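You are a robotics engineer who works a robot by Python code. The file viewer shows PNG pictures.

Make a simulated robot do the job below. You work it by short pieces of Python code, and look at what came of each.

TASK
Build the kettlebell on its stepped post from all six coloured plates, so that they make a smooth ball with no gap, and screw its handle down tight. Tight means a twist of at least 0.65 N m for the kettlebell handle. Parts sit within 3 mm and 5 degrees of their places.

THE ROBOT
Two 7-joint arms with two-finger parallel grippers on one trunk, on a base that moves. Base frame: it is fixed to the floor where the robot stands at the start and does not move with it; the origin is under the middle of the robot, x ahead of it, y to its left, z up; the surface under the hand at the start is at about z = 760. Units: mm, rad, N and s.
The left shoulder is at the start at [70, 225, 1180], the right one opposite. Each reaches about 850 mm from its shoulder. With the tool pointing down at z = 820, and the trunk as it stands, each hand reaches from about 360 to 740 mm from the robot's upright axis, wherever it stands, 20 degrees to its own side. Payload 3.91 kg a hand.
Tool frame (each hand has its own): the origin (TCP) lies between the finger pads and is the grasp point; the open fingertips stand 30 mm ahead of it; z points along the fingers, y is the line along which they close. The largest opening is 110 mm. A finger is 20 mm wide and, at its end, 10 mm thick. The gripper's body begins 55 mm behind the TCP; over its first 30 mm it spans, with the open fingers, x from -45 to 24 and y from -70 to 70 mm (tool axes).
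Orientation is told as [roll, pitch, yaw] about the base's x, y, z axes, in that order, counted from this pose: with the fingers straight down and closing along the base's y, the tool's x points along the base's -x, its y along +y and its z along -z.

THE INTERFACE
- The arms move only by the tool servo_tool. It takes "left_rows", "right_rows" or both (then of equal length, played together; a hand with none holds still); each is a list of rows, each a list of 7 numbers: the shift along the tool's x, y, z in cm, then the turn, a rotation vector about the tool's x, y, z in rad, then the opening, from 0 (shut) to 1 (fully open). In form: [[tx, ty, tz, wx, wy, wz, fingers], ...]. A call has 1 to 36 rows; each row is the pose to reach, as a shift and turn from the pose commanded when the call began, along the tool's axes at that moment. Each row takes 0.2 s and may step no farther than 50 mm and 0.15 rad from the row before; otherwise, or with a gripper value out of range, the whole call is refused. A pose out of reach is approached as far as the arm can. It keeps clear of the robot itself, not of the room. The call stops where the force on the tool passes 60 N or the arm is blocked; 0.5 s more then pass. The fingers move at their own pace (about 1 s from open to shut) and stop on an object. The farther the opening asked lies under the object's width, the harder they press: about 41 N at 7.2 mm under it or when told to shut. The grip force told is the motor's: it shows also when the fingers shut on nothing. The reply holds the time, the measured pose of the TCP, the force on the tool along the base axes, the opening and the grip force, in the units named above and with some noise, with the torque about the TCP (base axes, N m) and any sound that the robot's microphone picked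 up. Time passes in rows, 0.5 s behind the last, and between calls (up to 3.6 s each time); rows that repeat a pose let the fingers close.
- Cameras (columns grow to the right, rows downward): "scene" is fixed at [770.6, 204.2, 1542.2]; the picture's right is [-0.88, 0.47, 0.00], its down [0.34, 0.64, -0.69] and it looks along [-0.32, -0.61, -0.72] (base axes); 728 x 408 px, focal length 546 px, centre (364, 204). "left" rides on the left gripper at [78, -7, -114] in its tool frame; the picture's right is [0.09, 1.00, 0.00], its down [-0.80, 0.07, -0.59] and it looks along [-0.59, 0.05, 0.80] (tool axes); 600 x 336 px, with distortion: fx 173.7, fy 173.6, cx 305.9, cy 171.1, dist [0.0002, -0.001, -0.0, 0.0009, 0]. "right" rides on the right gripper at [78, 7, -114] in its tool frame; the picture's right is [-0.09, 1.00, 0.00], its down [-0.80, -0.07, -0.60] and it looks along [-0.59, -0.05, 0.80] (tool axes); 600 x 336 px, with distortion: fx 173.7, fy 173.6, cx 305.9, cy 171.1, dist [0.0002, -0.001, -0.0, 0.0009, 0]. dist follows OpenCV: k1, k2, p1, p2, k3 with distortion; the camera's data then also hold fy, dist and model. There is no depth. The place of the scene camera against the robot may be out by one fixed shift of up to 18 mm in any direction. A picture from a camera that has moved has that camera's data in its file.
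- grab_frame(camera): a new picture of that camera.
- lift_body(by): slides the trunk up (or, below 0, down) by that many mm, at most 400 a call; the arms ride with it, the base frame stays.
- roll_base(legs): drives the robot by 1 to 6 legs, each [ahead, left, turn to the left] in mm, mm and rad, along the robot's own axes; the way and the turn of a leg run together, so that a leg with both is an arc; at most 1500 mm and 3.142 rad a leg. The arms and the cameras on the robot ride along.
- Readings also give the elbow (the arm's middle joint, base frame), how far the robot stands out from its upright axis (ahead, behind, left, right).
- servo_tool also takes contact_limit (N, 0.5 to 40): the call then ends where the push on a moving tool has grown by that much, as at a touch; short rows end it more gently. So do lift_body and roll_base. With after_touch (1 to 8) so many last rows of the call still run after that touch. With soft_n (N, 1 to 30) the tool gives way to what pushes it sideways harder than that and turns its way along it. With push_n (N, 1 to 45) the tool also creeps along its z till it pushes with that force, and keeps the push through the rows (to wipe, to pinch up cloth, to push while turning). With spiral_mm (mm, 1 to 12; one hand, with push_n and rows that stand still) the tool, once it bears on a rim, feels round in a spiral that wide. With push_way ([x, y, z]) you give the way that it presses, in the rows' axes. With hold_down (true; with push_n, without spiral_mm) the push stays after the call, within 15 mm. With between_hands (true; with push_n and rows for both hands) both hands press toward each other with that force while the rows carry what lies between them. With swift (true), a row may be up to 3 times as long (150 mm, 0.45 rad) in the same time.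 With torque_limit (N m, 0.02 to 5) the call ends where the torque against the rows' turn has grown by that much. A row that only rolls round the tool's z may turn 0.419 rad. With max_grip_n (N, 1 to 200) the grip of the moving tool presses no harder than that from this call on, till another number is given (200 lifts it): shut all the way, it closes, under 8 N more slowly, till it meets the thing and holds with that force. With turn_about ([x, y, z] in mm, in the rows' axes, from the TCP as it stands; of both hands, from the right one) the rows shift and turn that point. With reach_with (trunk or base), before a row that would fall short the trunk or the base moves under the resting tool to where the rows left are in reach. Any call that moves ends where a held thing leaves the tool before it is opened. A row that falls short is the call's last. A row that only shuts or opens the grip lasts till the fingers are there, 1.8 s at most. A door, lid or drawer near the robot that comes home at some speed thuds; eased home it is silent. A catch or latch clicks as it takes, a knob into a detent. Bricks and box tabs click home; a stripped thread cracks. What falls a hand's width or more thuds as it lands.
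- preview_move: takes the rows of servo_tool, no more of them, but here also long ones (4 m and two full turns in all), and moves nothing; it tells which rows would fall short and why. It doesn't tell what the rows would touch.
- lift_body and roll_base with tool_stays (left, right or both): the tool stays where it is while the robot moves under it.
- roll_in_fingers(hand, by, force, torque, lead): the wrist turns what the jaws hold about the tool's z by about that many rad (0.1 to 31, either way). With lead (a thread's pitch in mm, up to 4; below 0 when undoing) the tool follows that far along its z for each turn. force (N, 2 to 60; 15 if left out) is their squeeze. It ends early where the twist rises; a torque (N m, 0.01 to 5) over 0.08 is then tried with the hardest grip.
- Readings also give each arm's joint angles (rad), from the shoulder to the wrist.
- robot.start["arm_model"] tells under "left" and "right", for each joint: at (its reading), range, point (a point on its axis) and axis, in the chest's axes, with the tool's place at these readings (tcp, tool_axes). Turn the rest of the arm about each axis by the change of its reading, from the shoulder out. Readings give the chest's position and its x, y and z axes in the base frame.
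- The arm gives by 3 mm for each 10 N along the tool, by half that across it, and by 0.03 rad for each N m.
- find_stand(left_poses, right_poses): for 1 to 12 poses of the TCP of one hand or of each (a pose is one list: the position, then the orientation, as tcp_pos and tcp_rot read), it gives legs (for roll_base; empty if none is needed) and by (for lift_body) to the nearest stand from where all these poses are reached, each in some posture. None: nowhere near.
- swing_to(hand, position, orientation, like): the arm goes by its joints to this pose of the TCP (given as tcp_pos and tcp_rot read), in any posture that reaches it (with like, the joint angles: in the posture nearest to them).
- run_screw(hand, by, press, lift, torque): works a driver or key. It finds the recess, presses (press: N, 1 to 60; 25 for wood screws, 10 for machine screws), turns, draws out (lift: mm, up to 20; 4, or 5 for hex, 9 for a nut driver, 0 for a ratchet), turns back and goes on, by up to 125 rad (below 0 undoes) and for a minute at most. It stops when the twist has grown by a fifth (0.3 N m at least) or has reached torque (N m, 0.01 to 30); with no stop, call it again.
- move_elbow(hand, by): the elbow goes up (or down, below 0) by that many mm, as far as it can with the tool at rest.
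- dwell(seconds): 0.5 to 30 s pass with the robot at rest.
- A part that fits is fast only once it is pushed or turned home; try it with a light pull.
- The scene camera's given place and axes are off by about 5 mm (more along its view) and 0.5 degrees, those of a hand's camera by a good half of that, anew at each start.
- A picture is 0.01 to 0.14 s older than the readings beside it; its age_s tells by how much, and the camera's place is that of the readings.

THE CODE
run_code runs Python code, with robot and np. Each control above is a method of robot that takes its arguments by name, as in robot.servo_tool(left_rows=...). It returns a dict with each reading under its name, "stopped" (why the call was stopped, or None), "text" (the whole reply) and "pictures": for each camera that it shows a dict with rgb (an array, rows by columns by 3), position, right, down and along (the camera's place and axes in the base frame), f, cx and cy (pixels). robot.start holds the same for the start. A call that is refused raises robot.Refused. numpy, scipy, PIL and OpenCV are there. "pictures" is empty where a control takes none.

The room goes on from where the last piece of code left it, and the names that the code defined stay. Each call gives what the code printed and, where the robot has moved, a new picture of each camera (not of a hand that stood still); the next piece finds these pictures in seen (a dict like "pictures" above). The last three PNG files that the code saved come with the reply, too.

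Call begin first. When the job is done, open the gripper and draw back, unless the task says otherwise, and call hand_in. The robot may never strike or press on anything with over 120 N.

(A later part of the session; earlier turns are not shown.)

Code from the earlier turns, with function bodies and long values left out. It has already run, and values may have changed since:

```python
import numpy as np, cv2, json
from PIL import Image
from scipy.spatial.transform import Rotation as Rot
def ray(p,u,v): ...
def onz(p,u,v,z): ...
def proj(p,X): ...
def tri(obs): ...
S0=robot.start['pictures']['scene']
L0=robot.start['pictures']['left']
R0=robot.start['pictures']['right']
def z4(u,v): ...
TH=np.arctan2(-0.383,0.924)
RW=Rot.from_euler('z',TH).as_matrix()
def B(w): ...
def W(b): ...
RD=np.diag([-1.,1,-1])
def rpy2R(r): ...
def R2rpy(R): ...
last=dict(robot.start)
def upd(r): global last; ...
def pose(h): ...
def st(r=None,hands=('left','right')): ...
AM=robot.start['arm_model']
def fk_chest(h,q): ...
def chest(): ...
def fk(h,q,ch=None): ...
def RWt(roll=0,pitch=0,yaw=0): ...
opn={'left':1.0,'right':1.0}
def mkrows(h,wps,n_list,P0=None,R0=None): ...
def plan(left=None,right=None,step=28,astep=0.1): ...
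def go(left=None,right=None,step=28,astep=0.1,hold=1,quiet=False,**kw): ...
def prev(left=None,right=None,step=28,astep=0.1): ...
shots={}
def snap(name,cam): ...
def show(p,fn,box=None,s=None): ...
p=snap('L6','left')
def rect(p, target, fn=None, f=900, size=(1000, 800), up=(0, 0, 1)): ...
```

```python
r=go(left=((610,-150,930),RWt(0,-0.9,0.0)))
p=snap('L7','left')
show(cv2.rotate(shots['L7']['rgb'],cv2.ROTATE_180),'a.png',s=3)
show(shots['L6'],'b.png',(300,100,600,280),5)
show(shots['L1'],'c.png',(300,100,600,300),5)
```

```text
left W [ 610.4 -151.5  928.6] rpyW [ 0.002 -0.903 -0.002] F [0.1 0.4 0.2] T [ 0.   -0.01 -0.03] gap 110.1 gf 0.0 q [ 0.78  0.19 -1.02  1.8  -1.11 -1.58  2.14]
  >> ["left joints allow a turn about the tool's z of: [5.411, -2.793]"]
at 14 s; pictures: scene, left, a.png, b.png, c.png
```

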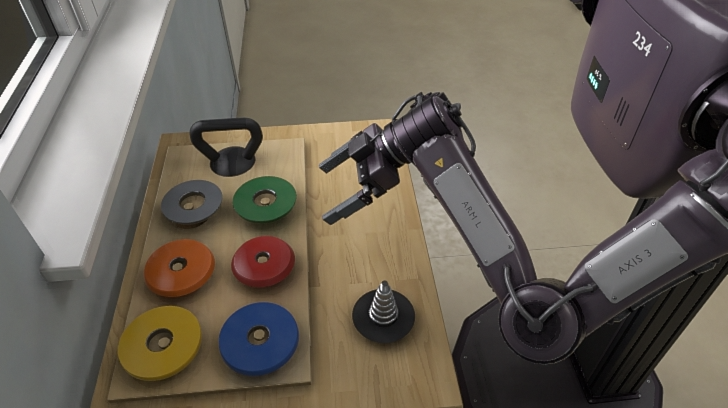

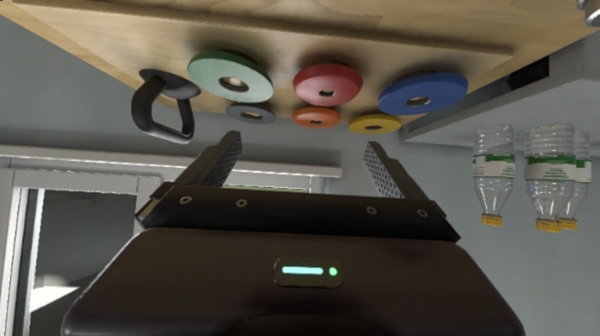

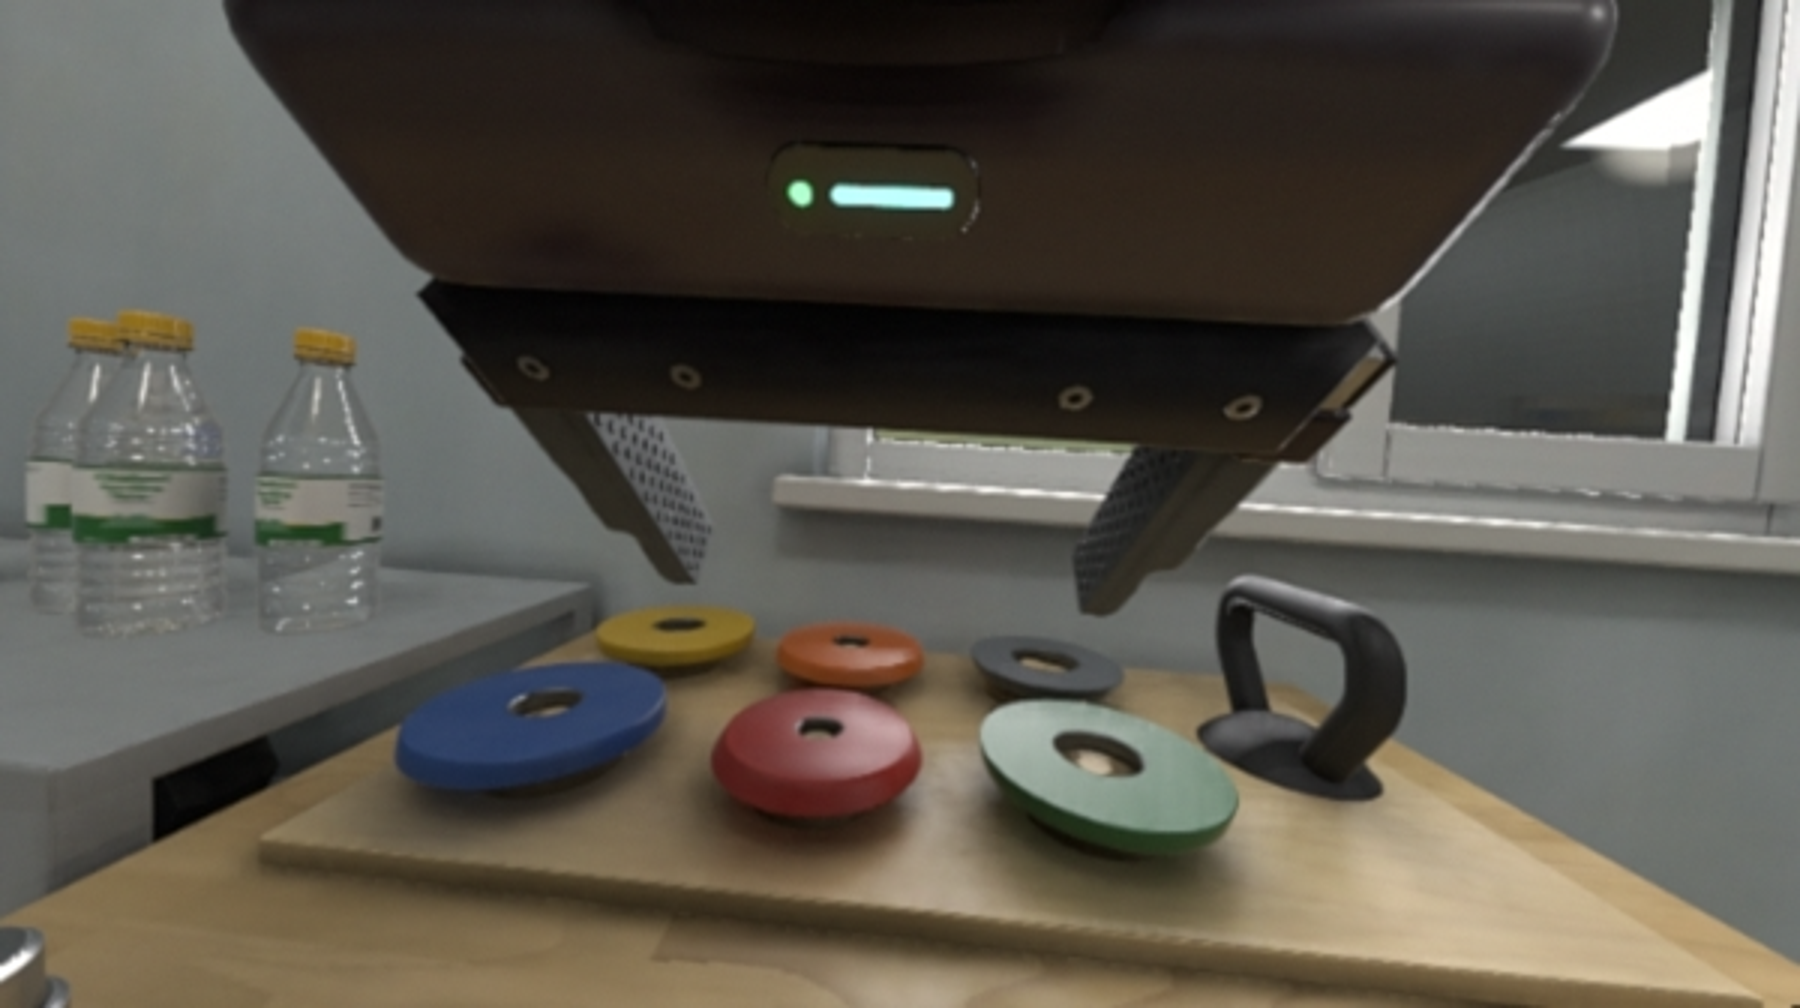

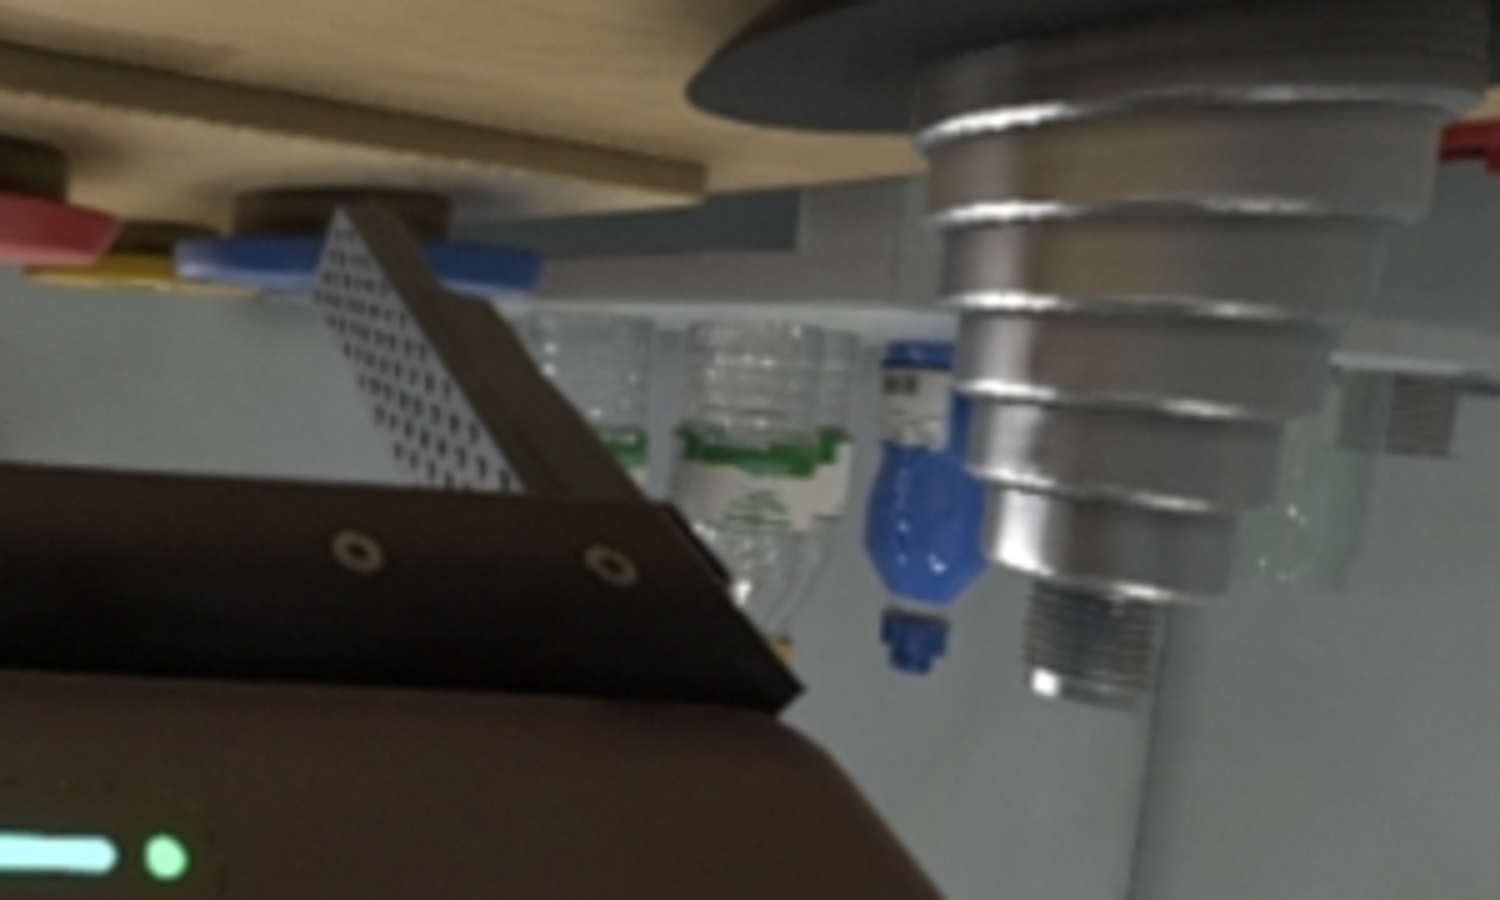

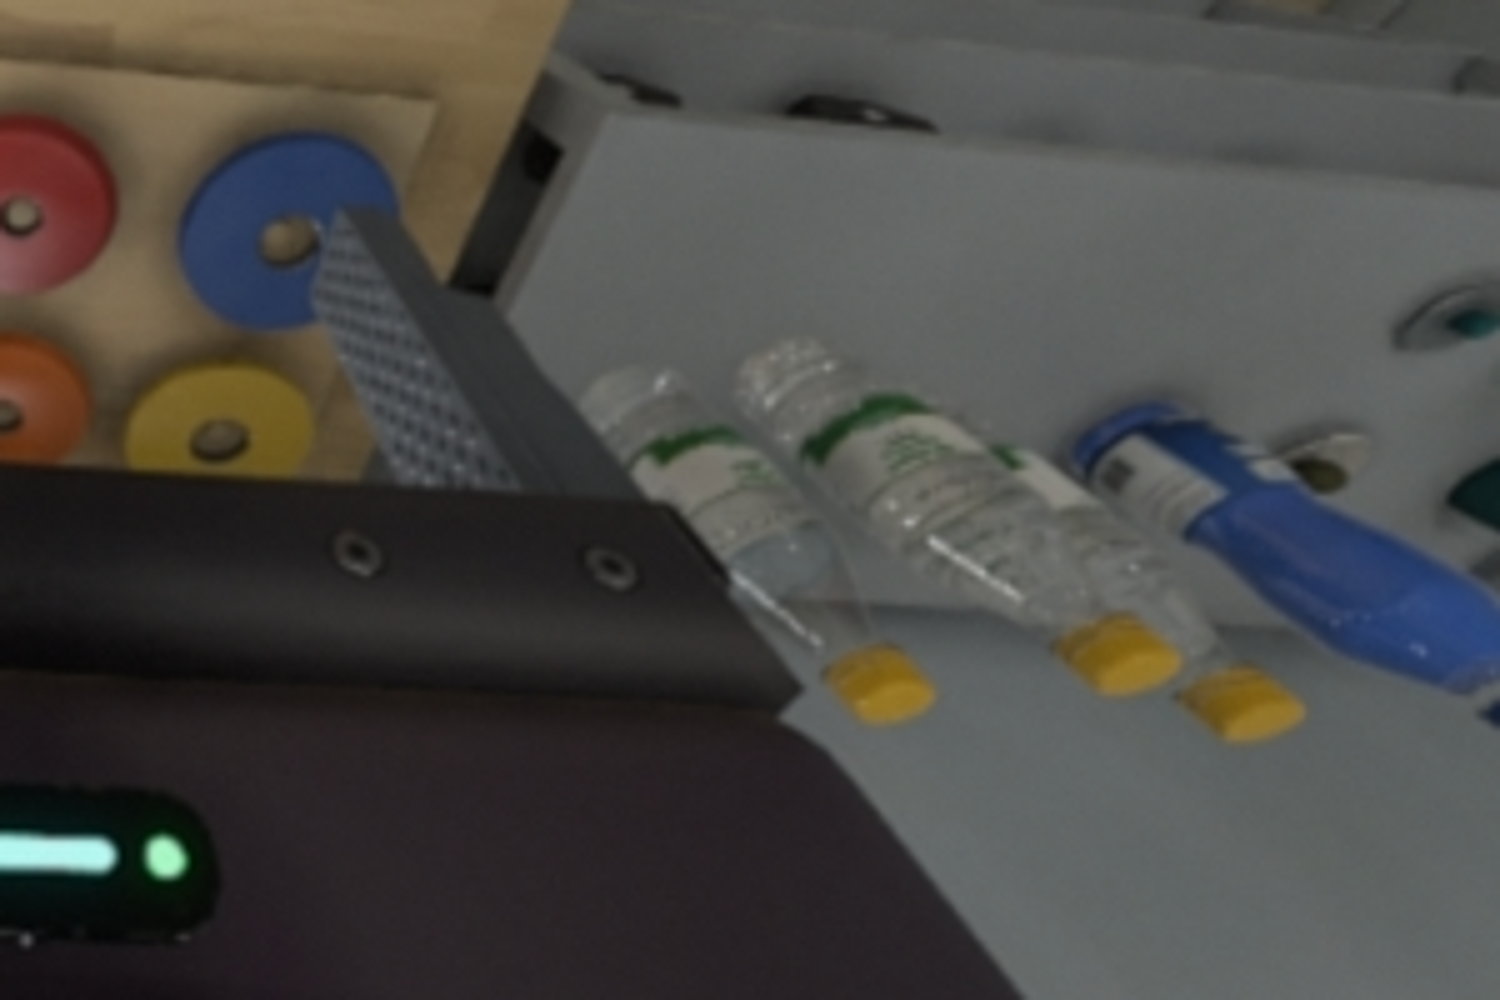

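```python
def r3(u,v): return (599-((u+.5)/3-.5),335-((v+.5)/3-.5))
def c5(u,v): return (300+(u+.5)/5-.5,100+(v+.5)/5-.5)
L1,L7,L3,L2=shots['L1'],shots['L7'],shots['L3'],shots['L2']
def T(n,obs):
    X,e=tri(obs);print(n,W(X).round(0),e)
T('cap1',[(L7,*r3(325,335)),(L1,*c5(890,697))])
T('cap2',[(L7,*r3(155,317)),(L1,*c5(1130,668))])
T('cap3',[(L7,*r3(95,323)),(L1,*c5(1255,718))])
T('shelfcorner',[(L7,*r3(50,770)),(L1,*c5(608,112)),(L3,100+1495/4,388/4)])
T('sillcorner',[(L7,*r3(775,480)),(S0,80,266)])
T('boardcorner',[(L7,*r3(262,843)),(L1,*c5(436,101)),(L3,100+1230/4,378/4),(L2,100+1002/4,610/4)])
T('handle far top',[(L7,*r3(1245,590)),(S0,*z4(470,105))])
T('handle near top',[(L7,*r3(1365,625)),(S0,*z4(695,92))])
print(W(onz(S0,175,0,930)),W(onz(S0,80,266,930)),W(onz(S0,40,268,930)))
```

```text
cap1 [ 840.  280. 1014.] [[-0.5, -0.1], [0.4, -0.1]]
cap2 [ 810.  370. 1014.] [[-0.9, -0.2], [0.7, -0.1]]
cap3 [ 840.  465. 1013.] [[-2.3, -0.5], [1.7, -0.4]]
shelfcorner [661. 182. 796.] [[-0.9, 0.6], [0.9, -0.2], [-1.9, 0.1]]
sillcorner [989. -23. 925.] [[0.4, -0.3], [-0.3, -1.0]]
boardcorner [674. 105. 766.] [[0.4, 1.2], [0.7, -0.2], [-2.6, 1.4], [0.3, -0.9]]
handle far top [ 882. -414.  866.] [[2.4, -1.6], [0.6, -3.0]]
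handle near top [ 769. -407.  871.] [[3.7, -2.0], [0.9, -2.9]]
[ 967.69714669 -818.67294957  930.        ] [985.12971962 -16.77933884 930.        ] [1039.721403    -18.46138592  930.        ]
at 14 s; pictures: none, as the robot has not moved
```

```python
r=go(left=((560,-20,1000),RWt(0,0,0)),right=((440,-480,900),RWt(0,0,0.0)))
p=snap('R2','right');show(cv2.rotate(p['rgb'],cv2.ROTATE_180),'a.png',s=3)
p=snap('L8','left')
```

```text
left W [582.6 -76.7 970.9] rpyW [-0.002 -0.393  0.002] F [0.  0.8 0. ] T [-0.01 -0.   -0.01] gap 110.1 gf 0.1 q [ 0.38 -0.08 -0.49  1.98 -0.16 -2.01  0.64]
right W [ 453.1 -529.5  969.7] rpyW [0.001 0.002 0.008] F [ 0.4 -0.9 -0.3] T [-0.01 -0.    0.01] gap 110.1 gf 0.0 q [ 0.02  2.12 -0.18  2.11 -1.14  0.39  2.14]
  >> ['left hand out of reach, approached as far as the arm can: row 6 (row 6: joint 6 at its end (1 is at the shoulder); short by 10.0 mm and 0.052 rad)', "left joints allow a turn about the tool's z of: [0.0, -2.618]", "right joints allow a turn about the tool's z of: [0.873, -5.236]"]
at 17 s; pictures: scene, right, left, a.png
```

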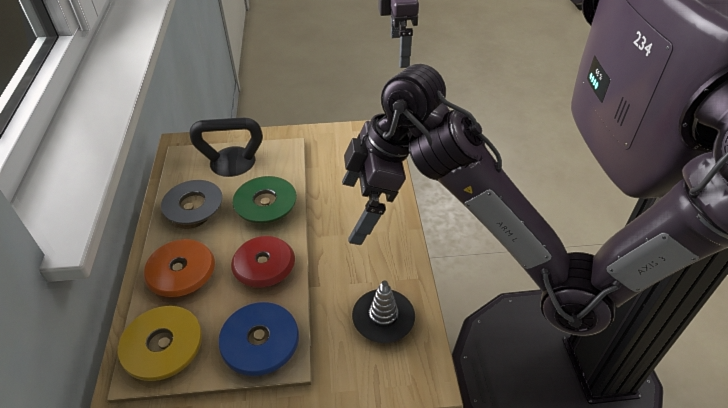

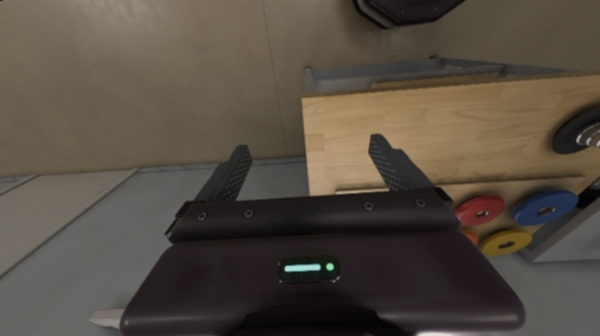

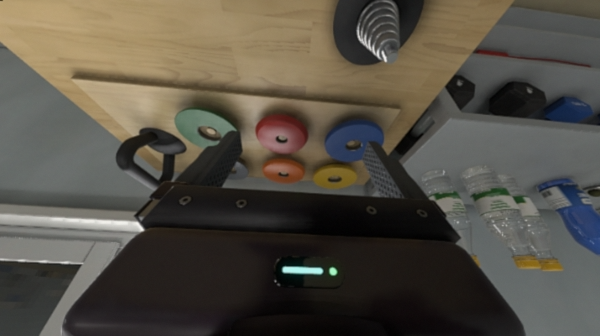

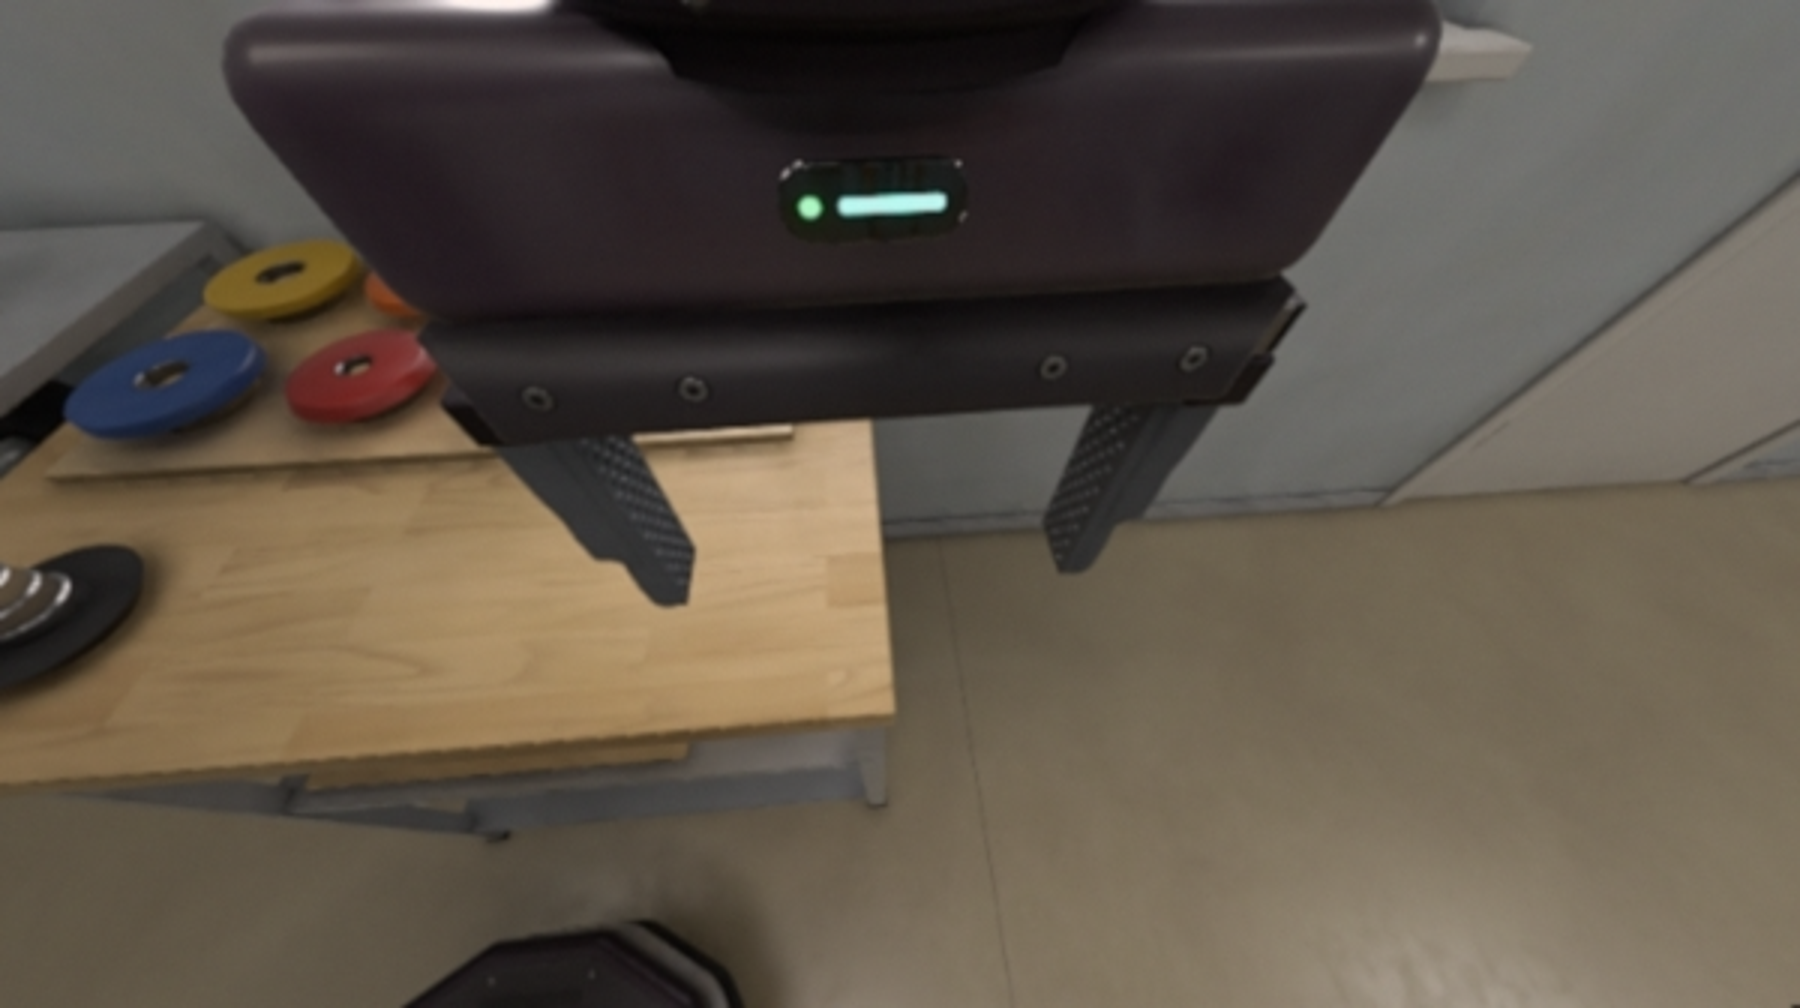

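```python
from scipy.optimize import least_squares
RNG=np.array(AM['left']['range'])
def chestW(u,v,z,yaw=0): return B([u+5,v,z]),RW@Rot.from_euler('z',yaw).as_matrix()
def ik(h,P,R,q0,ch=None,wq=1.0,qref=None):
    ch=ch or chest(); mid=RNG.mean(1);half=(RNG[:,1]-RNG[:,0])/2
    def f(q):
        p,Rq,pts,_=fk(h,q,ch)
        e=[(p-P),Rot.from_matrix(R.T@Rq).as_rotvec()*300,wq*((q-mid)/half)**3*np.array([1,1,1,.5,1,1,.3])]
        if qref is not None: e.append(0.6*(q-qref))
        return np.concatenate(e)
    s=least_squares(f,np.clip(q0,RNG[:,0]+.02,RNG[:,1]-.02),bounds=(RNG[:,0]+.01,RNG[:,1]-.01))
    p,Rq,pts,_=fk(h,s.x,ch)
    return s.x,np.linalg.norm(s.fun[:6]),pts
def iks(h,P,R,ch=None,n=14):
    rs=np.random.RandomState(0);out=[]
    for i in range(n):
        q,e,pts=ik(h,P,R,RNG[:,0]+rs.rand(7)*(RNG[:,1]-RNG[:,0]),ch)
        if e<1.5 and not any(np.abs(q-o[0]).max()<0.2 for o in out): out.append((q,e,pts))
    return out
def handpose(C,zc,Rc,az,th,gap,inward,t=25,extra=0):
    e=np.array([np.cos(az),np.sin(az),0]);Z=np.array([0,0,1.])
    zt=-e*np.sin(th)-Z*np.cos(th);n=-e*np.cos(th)+Z*np.sin(th)
    xt=n if inward else -n; yt=np.cross(zt,xt)
    mid=np.array([C[0],C[1],zc])+e*(np.sqrt(Rc**2-(gap/2)**2)+extra)
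    return mid-10*n-t*zt, RW@np.stack([xt,yt,zt],1)
for name,C,base in (('yellow',(891,32),(185,20)),('post',(554,8),(20,8))):
  for cz in (1080,1180):
    ch=chestW(*base,cz)
    for h,az,inw in (('left',np.pi/2+.1,True),('right',-np.pi/2-.1,False)):
        P,R=handpose(C,785,61,az,np.radians(22),80,inw)
        sol=iks(h,B(P),R,ch)
        print(name,cz,h,P.round(0),len(sol))
        for q,e,pts in sol: print('    ',q.round(2),'elbow',W(pts[3]).round(0),'j5',W(pts[4]).round(0),'j6',W(pts[5]).round(0))
# finger model overlay
p=shots['L2'];P,R=p['tcp'];im=np.array(Image.fromarray(p['rgb'][100:220,160:460]).resize((1500,600),Image.BICUBIC))
for sy in(-1,1):
    for x in(-10,10):
        for y in (55,65):
            for z in (30,20,0,-20):
                uv=proj(p,P+R@[x,sy*y,z])[0];cv2.circle(im,(int((uv[0]-160+.5)*5),int((uv[1]-100+.5)*5)),3,(255,0,0) if y==55 else (0,255,0),-1)
Image.fromarray(im).save('a.png')
```

```text
yellow 1080 left [885.  96. 804.] 3
     [ 1.64 -0.02 -2.39  0.45 -0.75  1.01 -2.08] elbow [ 556.  227. 1088.] j5 [ 824.  148. 1029.] j6 [877. 167. 981.]
     [ 1.41 -0.24  0.55  0.11  0.92 -1.3   0.87] elbow [ 549.  187. 1050.] j5 [ 826.  126. 1016.] j6 [877. 167. 981.]
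     [ 1.26 -0.07  0.24  0.24 -0.9  -1.4   2.55] elbow [ 548.  232. 1009.] j5 [830. 225. 969.] j6 [877. 167. 981.]
yellow 1080 right [885. -32. 804.] 3
     [ 1.64 -0.06 -2.41  0.44 -0.7   1.02  1.12] elbow [ 555. -171. 1086.] j5 [ 821.  -86. 1027.] j6 [ 877. -103.  981.]
     [ 1.27 -0.1   0.22  0.23 -0.85 -1.38 -0.6 ] elbow [ 547. -178. 1012.] j5 [ 830. -160.  971.] j6 [ 877. -103.  981.]
     [ 1.41 -0.26  0.56  0.1   0.87 -1.29 -2.2 ] elbow [ 548. -136. 1052.] j5 [ 822.  -66. 1016.] j6 [ 877. -103.  981.]
yellow 1180 left [885.  96. 804.] 1
     [ 1.13 -0.12  0.28  0.22 -0.29 -1.29  1.94] elbow [ 535.  216. 1072.] j5 [807. 192. 990.] j6 [877. 167. 981.]
yellow 1180 right [885. -32. 804.] 1
     [ 1.16 -0.17  0.3   0.18 -0.13 -1.27 -1.32] elbow [ 536. -159. 1081.] j5 [ 806. -121.  995.] j6 [ 877. -103.  981.]
post 1080 left [548.  72. 804.] 1
     [ 1.69  0.58 -1.85  1.6  -1.01  0.26 -1.97] elbow [ 351.  384. 1107.] j5 [ 521.  162. 1051.] j6 [540. 143. 981.]
post 1080 right [548. -56. 804.] 1
     [ 1.69  0.59 -1.84  1.6  -1.01  0.26  1.16] elbow [ 349. -366. 1107.] j5 [ 521. -145. 1051.] j6 [ 540. -127.  981.]
post 1180 left [548.  72. 804.] 2
     [ 0.33 -0.26 -0.15  1.49  0.79 -1.81  1.13] elbow [204. 154. 914.] j5 [478. 102. 976.] j6 [540. 143. 981.]
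     [ 1.4   0.55 -1.75  1.45 -0.97  0.1  -2.14] elbow [ 353.  375. 1131.] j5 [ 532.  167. 1051.] j6 [540. 143. 981.]
post 1180 right [548. -56. 804.] 2
     [ 0.33 -0.26 -0.14  1.49  0.78 -1.81 -2.01] elbow [ 204. -134.  914.] j5 [478. -85. 976.] j6 [ 540. -127.  981.]
     [ 1.39  0.56 -1.74  1.45 -0.97  0.1   0.98] elbow [ 351. -357. 1131.] j5 [ 532. -151. 1051.] j6 [ 540. -127.  981.]
at 17 s; pictures: a.png
```

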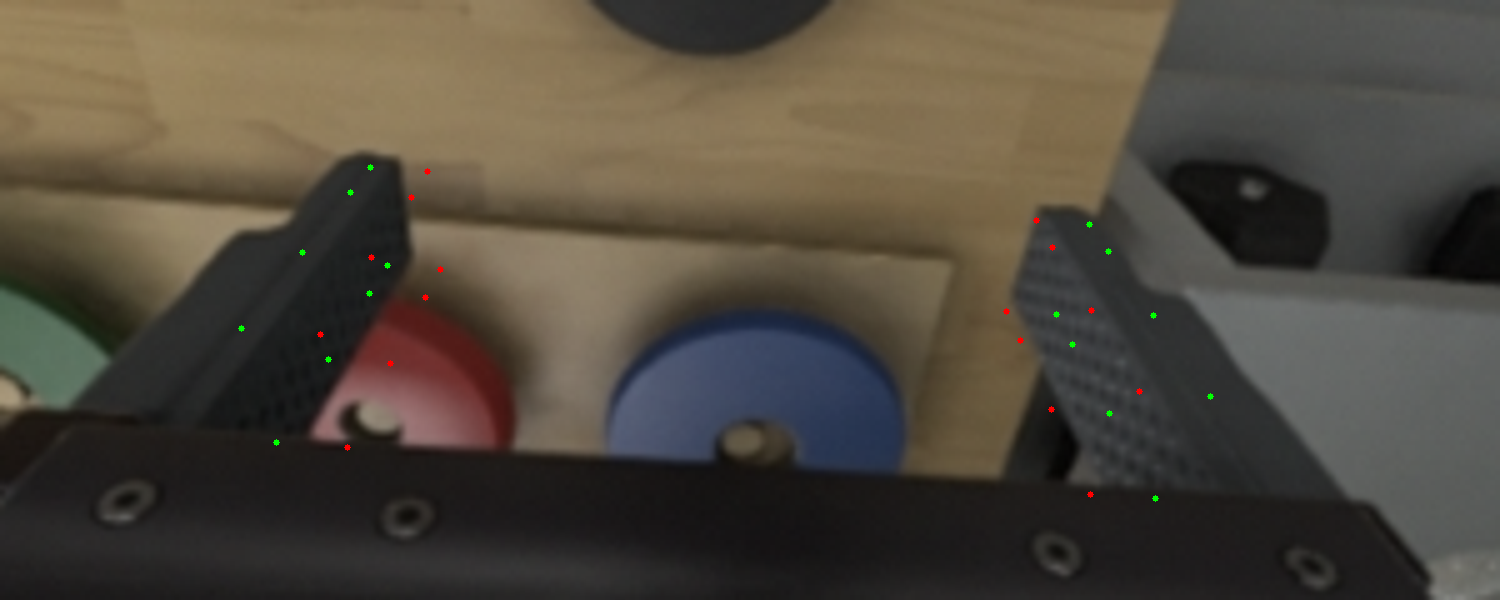

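```python
r=upd(robot.lift_body(by=60));st(r);print(last['chest position'])
def swing(h,Pw,R,q0):
    q,e,pts=ik(h,B(Pw),R,np.array(q0,float));print('ik',q.round(2),round(e,1),'elbow',W(pts[3]).round(0))
    assert e<3
    r=upd(robot.swing_to(hand=h,position=[float(x) for x in B(Pw)],orientation=[float(x) for x in R2rpy(R)],like=[float(x) for x in q]));st(r,(h,));return r
_,RL=handpose((0,0),0,61,np.pi/2,np.radians(22),80,True)
_,RR=handpose((0,0),0,61,-np.pi/2,np.radians(22),80,False)
r=swing('left',(590,20,1060),RL,[1.69,0.58,-1.85,1.6,-1.01,0.26,-1.97])
r=swing('right',(560,-380,1060),RR,[1.69,0.58,-1.85,1.6,-1.01,0.26,1.1])
print(last['chest position'])
```

```text
left W [ 583.2  -76.5 1030.7] rpyW [-0.002 -0.39   0.001] F [ 0.4 -0.1  0. ] T [-0.    0.01 -0.03] gap 110.1 gf 0.0 q [ 0.39 -0.07 -0.5   1.98 -0.15 -2.01  0.63]
right W [ 451.9 -528.9 1030.5] rpyW [0.002 0.003 0.008] F [ 0.3 -1.1  0.2] T [-0.02  0.    0.02] gap 110.1 gf 0.1 q [ 0.02  2.12 -0.18  2.11 -1.14  0.39  2.14]
[43.6, -138.9, 1239.8]
ik [ 2.02  0.76 -1.96  1.75 -1.09  0.51 -2.06] 0.0 elbow [ 367.  311. 1332.]
left W [ 591.4   20.9 1060.6] rpyW [0.003 0.386 1.573] F [0.7 0.1 0.1] T [-0.03  0.02  0.02] gap 110.1 gf 0.1 q [ 1.98  0.78 -1.9   1.77 -1.13  0.48 -2.07]
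ik [ 2.14  1.13 -2.07  1.8  -1.29  0.53  0.71] 0.0 elbow [ 290. -595. 1311.]
right W [ 562.1 -380.8 1061.1] rpyW [ 0.002 -0.388  1.565] F [ 0.2 -0.3 -0.1] T [ 0.01 -0.02  0.03] gap 110.1 gf 0.0 q [ 2.15  1.15 -2.06  1.82 -1.3   0.53  0.73]
[46.7, -138.1, 1239.2]
at 27 s; pictures: scene, right, left
```

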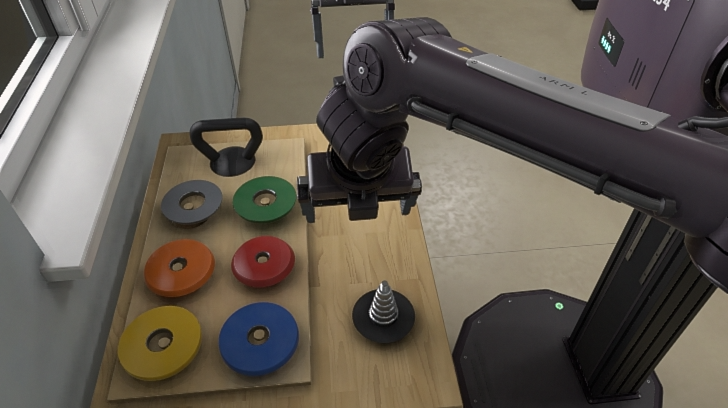

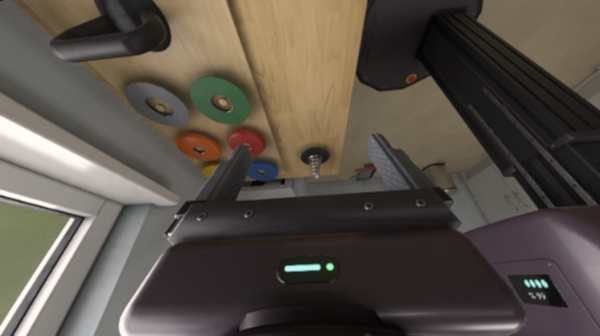

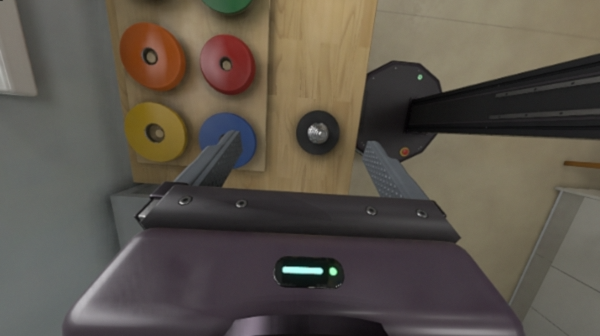

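```python
R2=shots['R2']
for z in (100,200,300): print(z,W(onz(R2,*r3(620,922),z)).round(0),W(onz(S0 if False else seen['scene'],452,352,z)).round(0))
print('leg foot',W(onz(R2,*r3(877,805),0)).round(0),W(onz(R2,*r3(497,840),0)).round(0))
r=upd(robot.lift_body(by=-120))
r=upd(robot.roll_base(legs=[[65,0,0]]));st(r);print(W([*last['robot x, y, heading'][:2],0]),last['robot x, y, heading'][2]-TH,last['chest position'])
def RT(yaw,tilt=0,roll=0):
    # yaw about vertical, tilt>0 leans the fingers toward the camera side (camera looks more nearly down)
    return RW@Rot.from_euler('z',yaw).as_matrix()@RD@Rot.from_euler('yx',[tilt,roll]).as_matrix()
print(np.abs(RT(np.pi/2,np.radians(22))-RL).max())
snap('cL0','left')
go(left=((570,55,925),RT(np.pi/2,0.38)));snap('cL1','left')
go(left=((750,70,900),RT(np.pi/2,0.38)));snap('cL2','left')
go(left=((750,-70,900),RT(np.pi/2,0.38)));p=snap('cL3','left')
show(shots['cL1'],'a.png',(100,0,500,200));show(shots['cL2'],'b.png',(100,0,500,200))
```

```text
100 [ 352. -135.  100.] [ 306. -273.  100.]
200 [ 355. -174.  200.] [ 328. -221.  200.]
300 [ 357. -214.  300.] [ 351. -168.  300.]
leg foot [ 479. -520.    0.] [480. 141.   0.]
left W [654.4  21.1 940.8] rpyW [0.002 0.386 1.573] F [-0.6  0.3 -0.3] T [-0.   -0.02  0.03] gap 110.1 gf 0.0 q [ 1.99  0.78 -1.92  1.77 -1.12  0.49 -2.06]
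right W [ 624.5 -378.9  940. ] rpyW [ 1.000e-03 -3.900e-01  1.567e+00] F [ 0.1 -0.2 -0.4] T [ 0.03 -0.02  0.01] gap 110.1 gf 0.0 q [ 2.14  1.15 -2.05  1.82 -1.3   0.53  0.73]
[ 154.59056187 -109.44705652    0.        ] 0.011945393886767297 [107.1, -162.6, 1120.3]
1.6653345369377348e-16
left W [573.5  53.5 925.4] rpyW [-0.002  0.38   1.573] F [ 0.4 -0.2 -0.3] T [ 0.02  0.03 -0.02] gap 110.1 gf 0.1 q [ 2.02  1.05 -1.91  2.11 -1.16  0.39 -2.01]
  >> ["left joints allow a turn about the tool's z of: [1.047, -5.061]"]
left W [746.4  70.7 899.6] rpyW [0.003 0.378 1.57 ] F [ 1.2  0.3 -0.8] T [-0.01 -0.    0.01] gap 110.1 gf 0.0 q [ 1.88  0.62 -2.02  1.3  -1.11  0.6  -2.37]
  >> ["left joints allow a turn about the tool's z of: [0.873, -5.585]"]
left W [751.7 -69.3 896.5] rpyW [1.000e-03 3.770e-01 1.571e+00] F [-0.9  0.5 -0.4] T [-0.01 -0.01  0.01] gap 110.1 gf 0.1 q [ 1.81  0.33 -1.91  1.22 -1.07  0.53 -2.14]
  >> ["left joints allow a turn about the tool's z of: [1.396, -5.411]"]
at 36 s; pictures: scene, right, left, a.png, b.png
```

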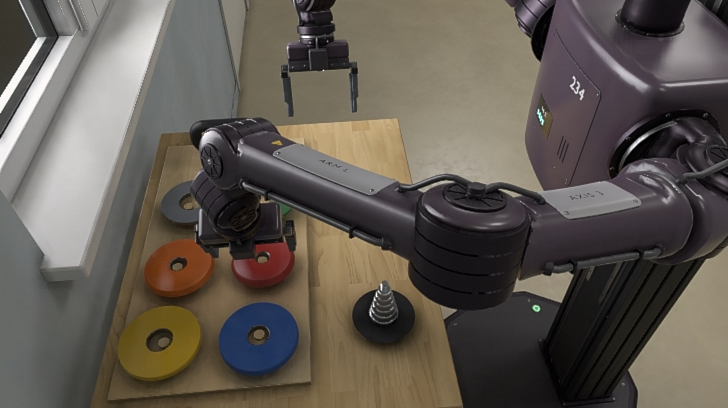

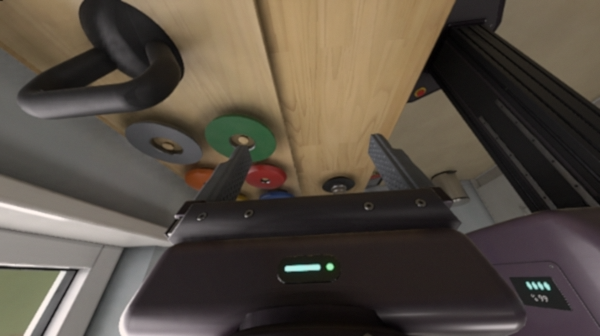

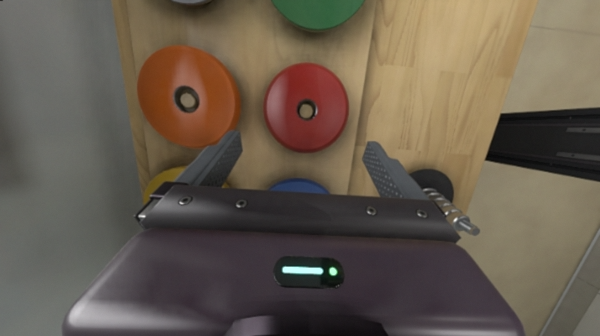

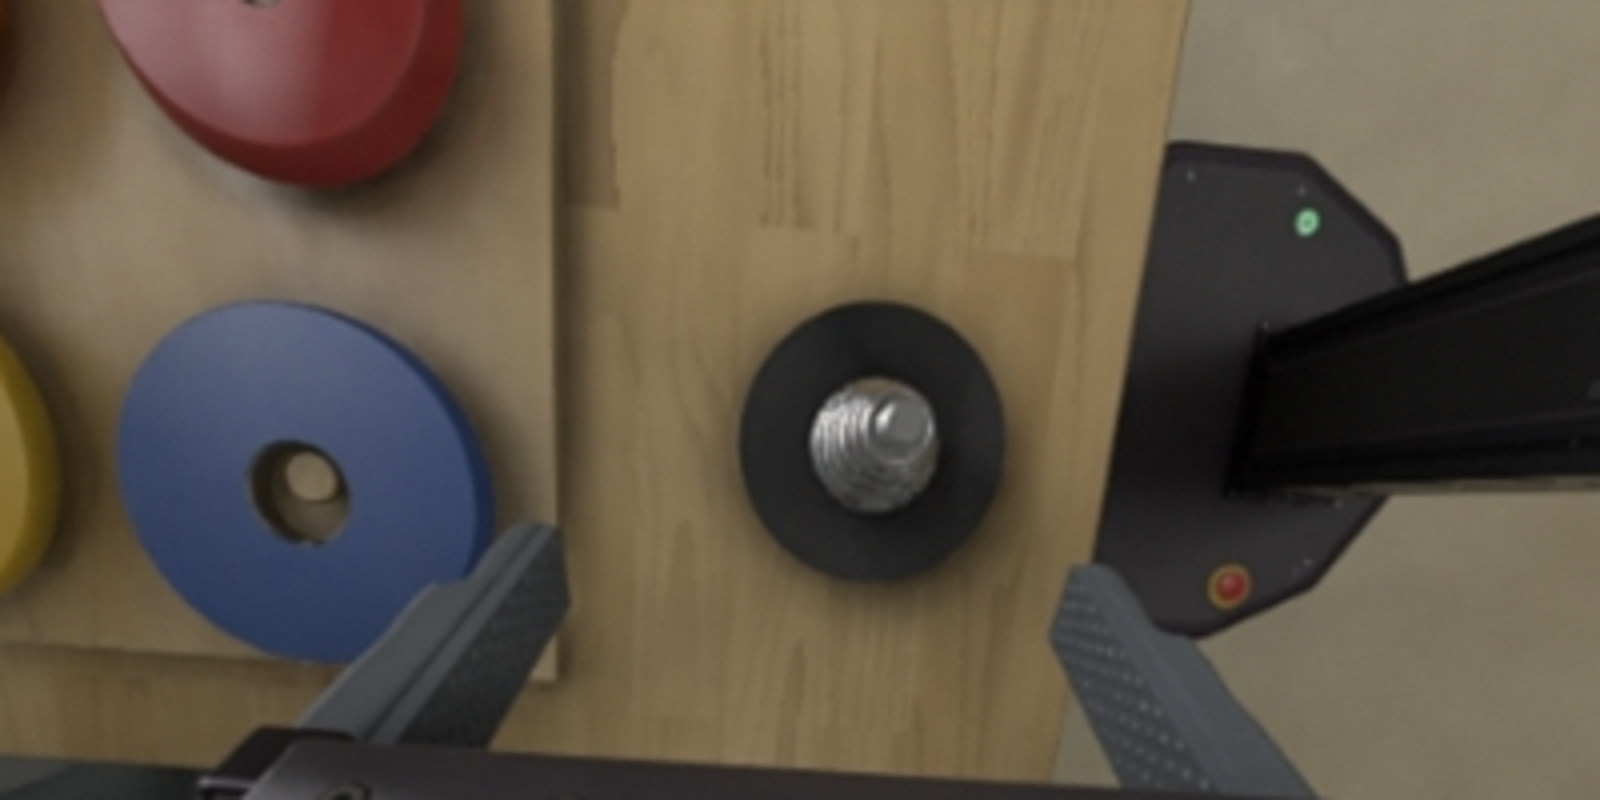

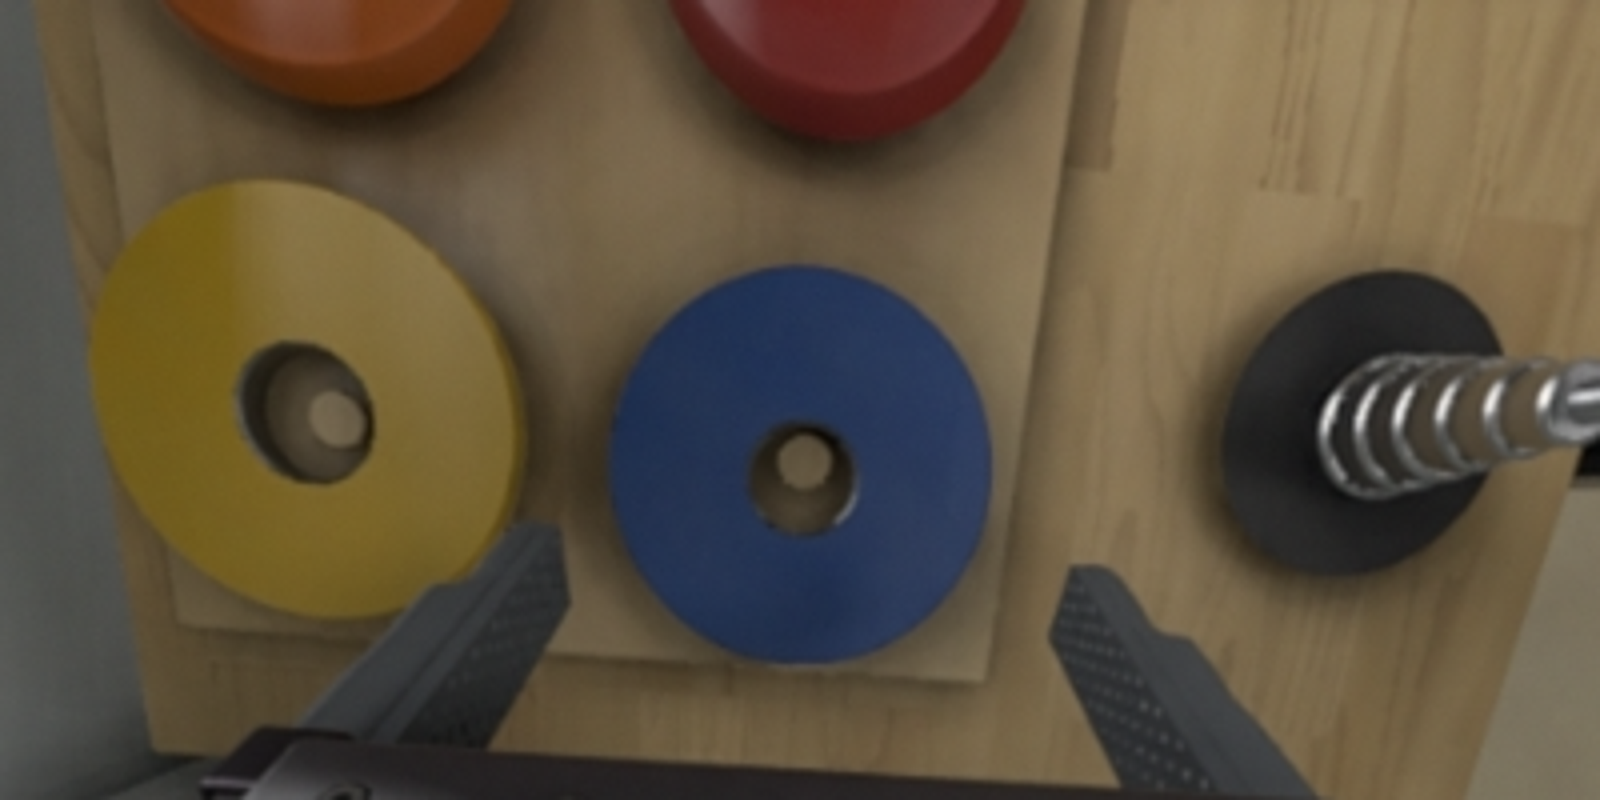

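```python
go(right=((520,-480,1000),RT(np.pi/2,-0.1)))
go(left=((780,-200,910),RT(np.pi/2,0.38)));snap('cL4','left')
go(left=((720,-100,930),RT(np.pi,0.1)));snap('cL5','left')
go(left=((700,-110,930),RT(1.5*np.pi,0.0)));snap('cL6','left')
go(left=((610,-40,950),RT(1.5*np.pi,0.0)));snap('cL7','left')
go(left=((540,0,950),RT(np.pi,0.1)));snap('cL8','left')
Image.fromarray(np.vstack([np.hstack([shots[a]['rgb'][:200],shots[b]['rgb'][:200]]) for a,b in (('cL4','cL5'),('cL6','cL7'),('cL8','cL0'))])).save('a.png')
```

```text
right W [ 558.1 -443.5  980.5] rpyW [ 0.005 -0.205  1.574] F [-0.5 -0.3 -0.6] T [0.03 0.02 0.  ] gap 110.1 gf 0.0 q [ 2.76  1.23 -2.54  2.   -1.48  0.54  0.65]
  >> ['right hand out of reach, approached as far as the arm can: row 4 (row 4: joint 3, 5 at its end (1 is at the shoulder); short by 12.0 mm and 0.017 rad)', "right joints allow a turn about the tool's z of: [2.269, -3.665]"]
left W [ 779.7 -200.5  913.6] rpyW [-0.004  0.386  1.571] F [-0.6 -0.8 -0.3] T [-0.   -0.02  0.01] gap 110.1 gf 0.2 q [ 1.8  -0.15 -2.01  0.71 -1.04  0.72 -2.08]
  >> ["left joints allow a turn about the tool's z of: [1.571, -1.745]"]
left W [ 718.1 -101.5  928.3] rpyW [-0.006  0.098  3.137] F [ 0.3  0.5 -0.5] T [-0.02  0.01 -0.01] gap 110.1 gf 0.0 q [ 2.01  0.06 -2.03  1.26 -1.25  0.45 -0.38]
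  >> ["left joints allow a turn about the tool's z of: [2.967, -3.491]"]
left W [ 700.2 -111.6  931.8] rpyW [ 0.003 -0.002 -1.57 ] F [ 0.7 -0.8  0. ] T [-0.01 -0.01 -0.01] gap 110.1 gf 0.0 q [ 2.03  0.02 -2.05  1.24 -1.26  0.58  1.19]
  >> ["left joints allow a turn about the tool's z of: [4.538, -1.92]"]
left W [610.7 -38.1 951. ] rpyW [ 0.003 -0.002 -1.57 ] F [-0.5 -0.2 -0.5] T [ 0.04  0.02 -0.02] gap 110.1 gf 0.0 q [ 2.18  0.38 -2.01  1.82 -1.24  0.49  1.4 ]
  >> ["left joints allow a turn about the tool's z of: [4.712, -1.571]"]
left W [539.3   1.1 949.2] rpyW [ 3.000e-03  9.600e-02 -3.138e+00] F [ 0.7 -0.  -0.3] T [-0.04 -0.04  0.01] gap 110.1 gf 0.0 q [ 2.41  0.55 -2.12  2.23 -1.08  0.41  0.04]
  >> ["left joints allow a turn about the tool's z of: [3.142, -2.967]"]
at 53 s; pictures: scene, right, left, a.png
```

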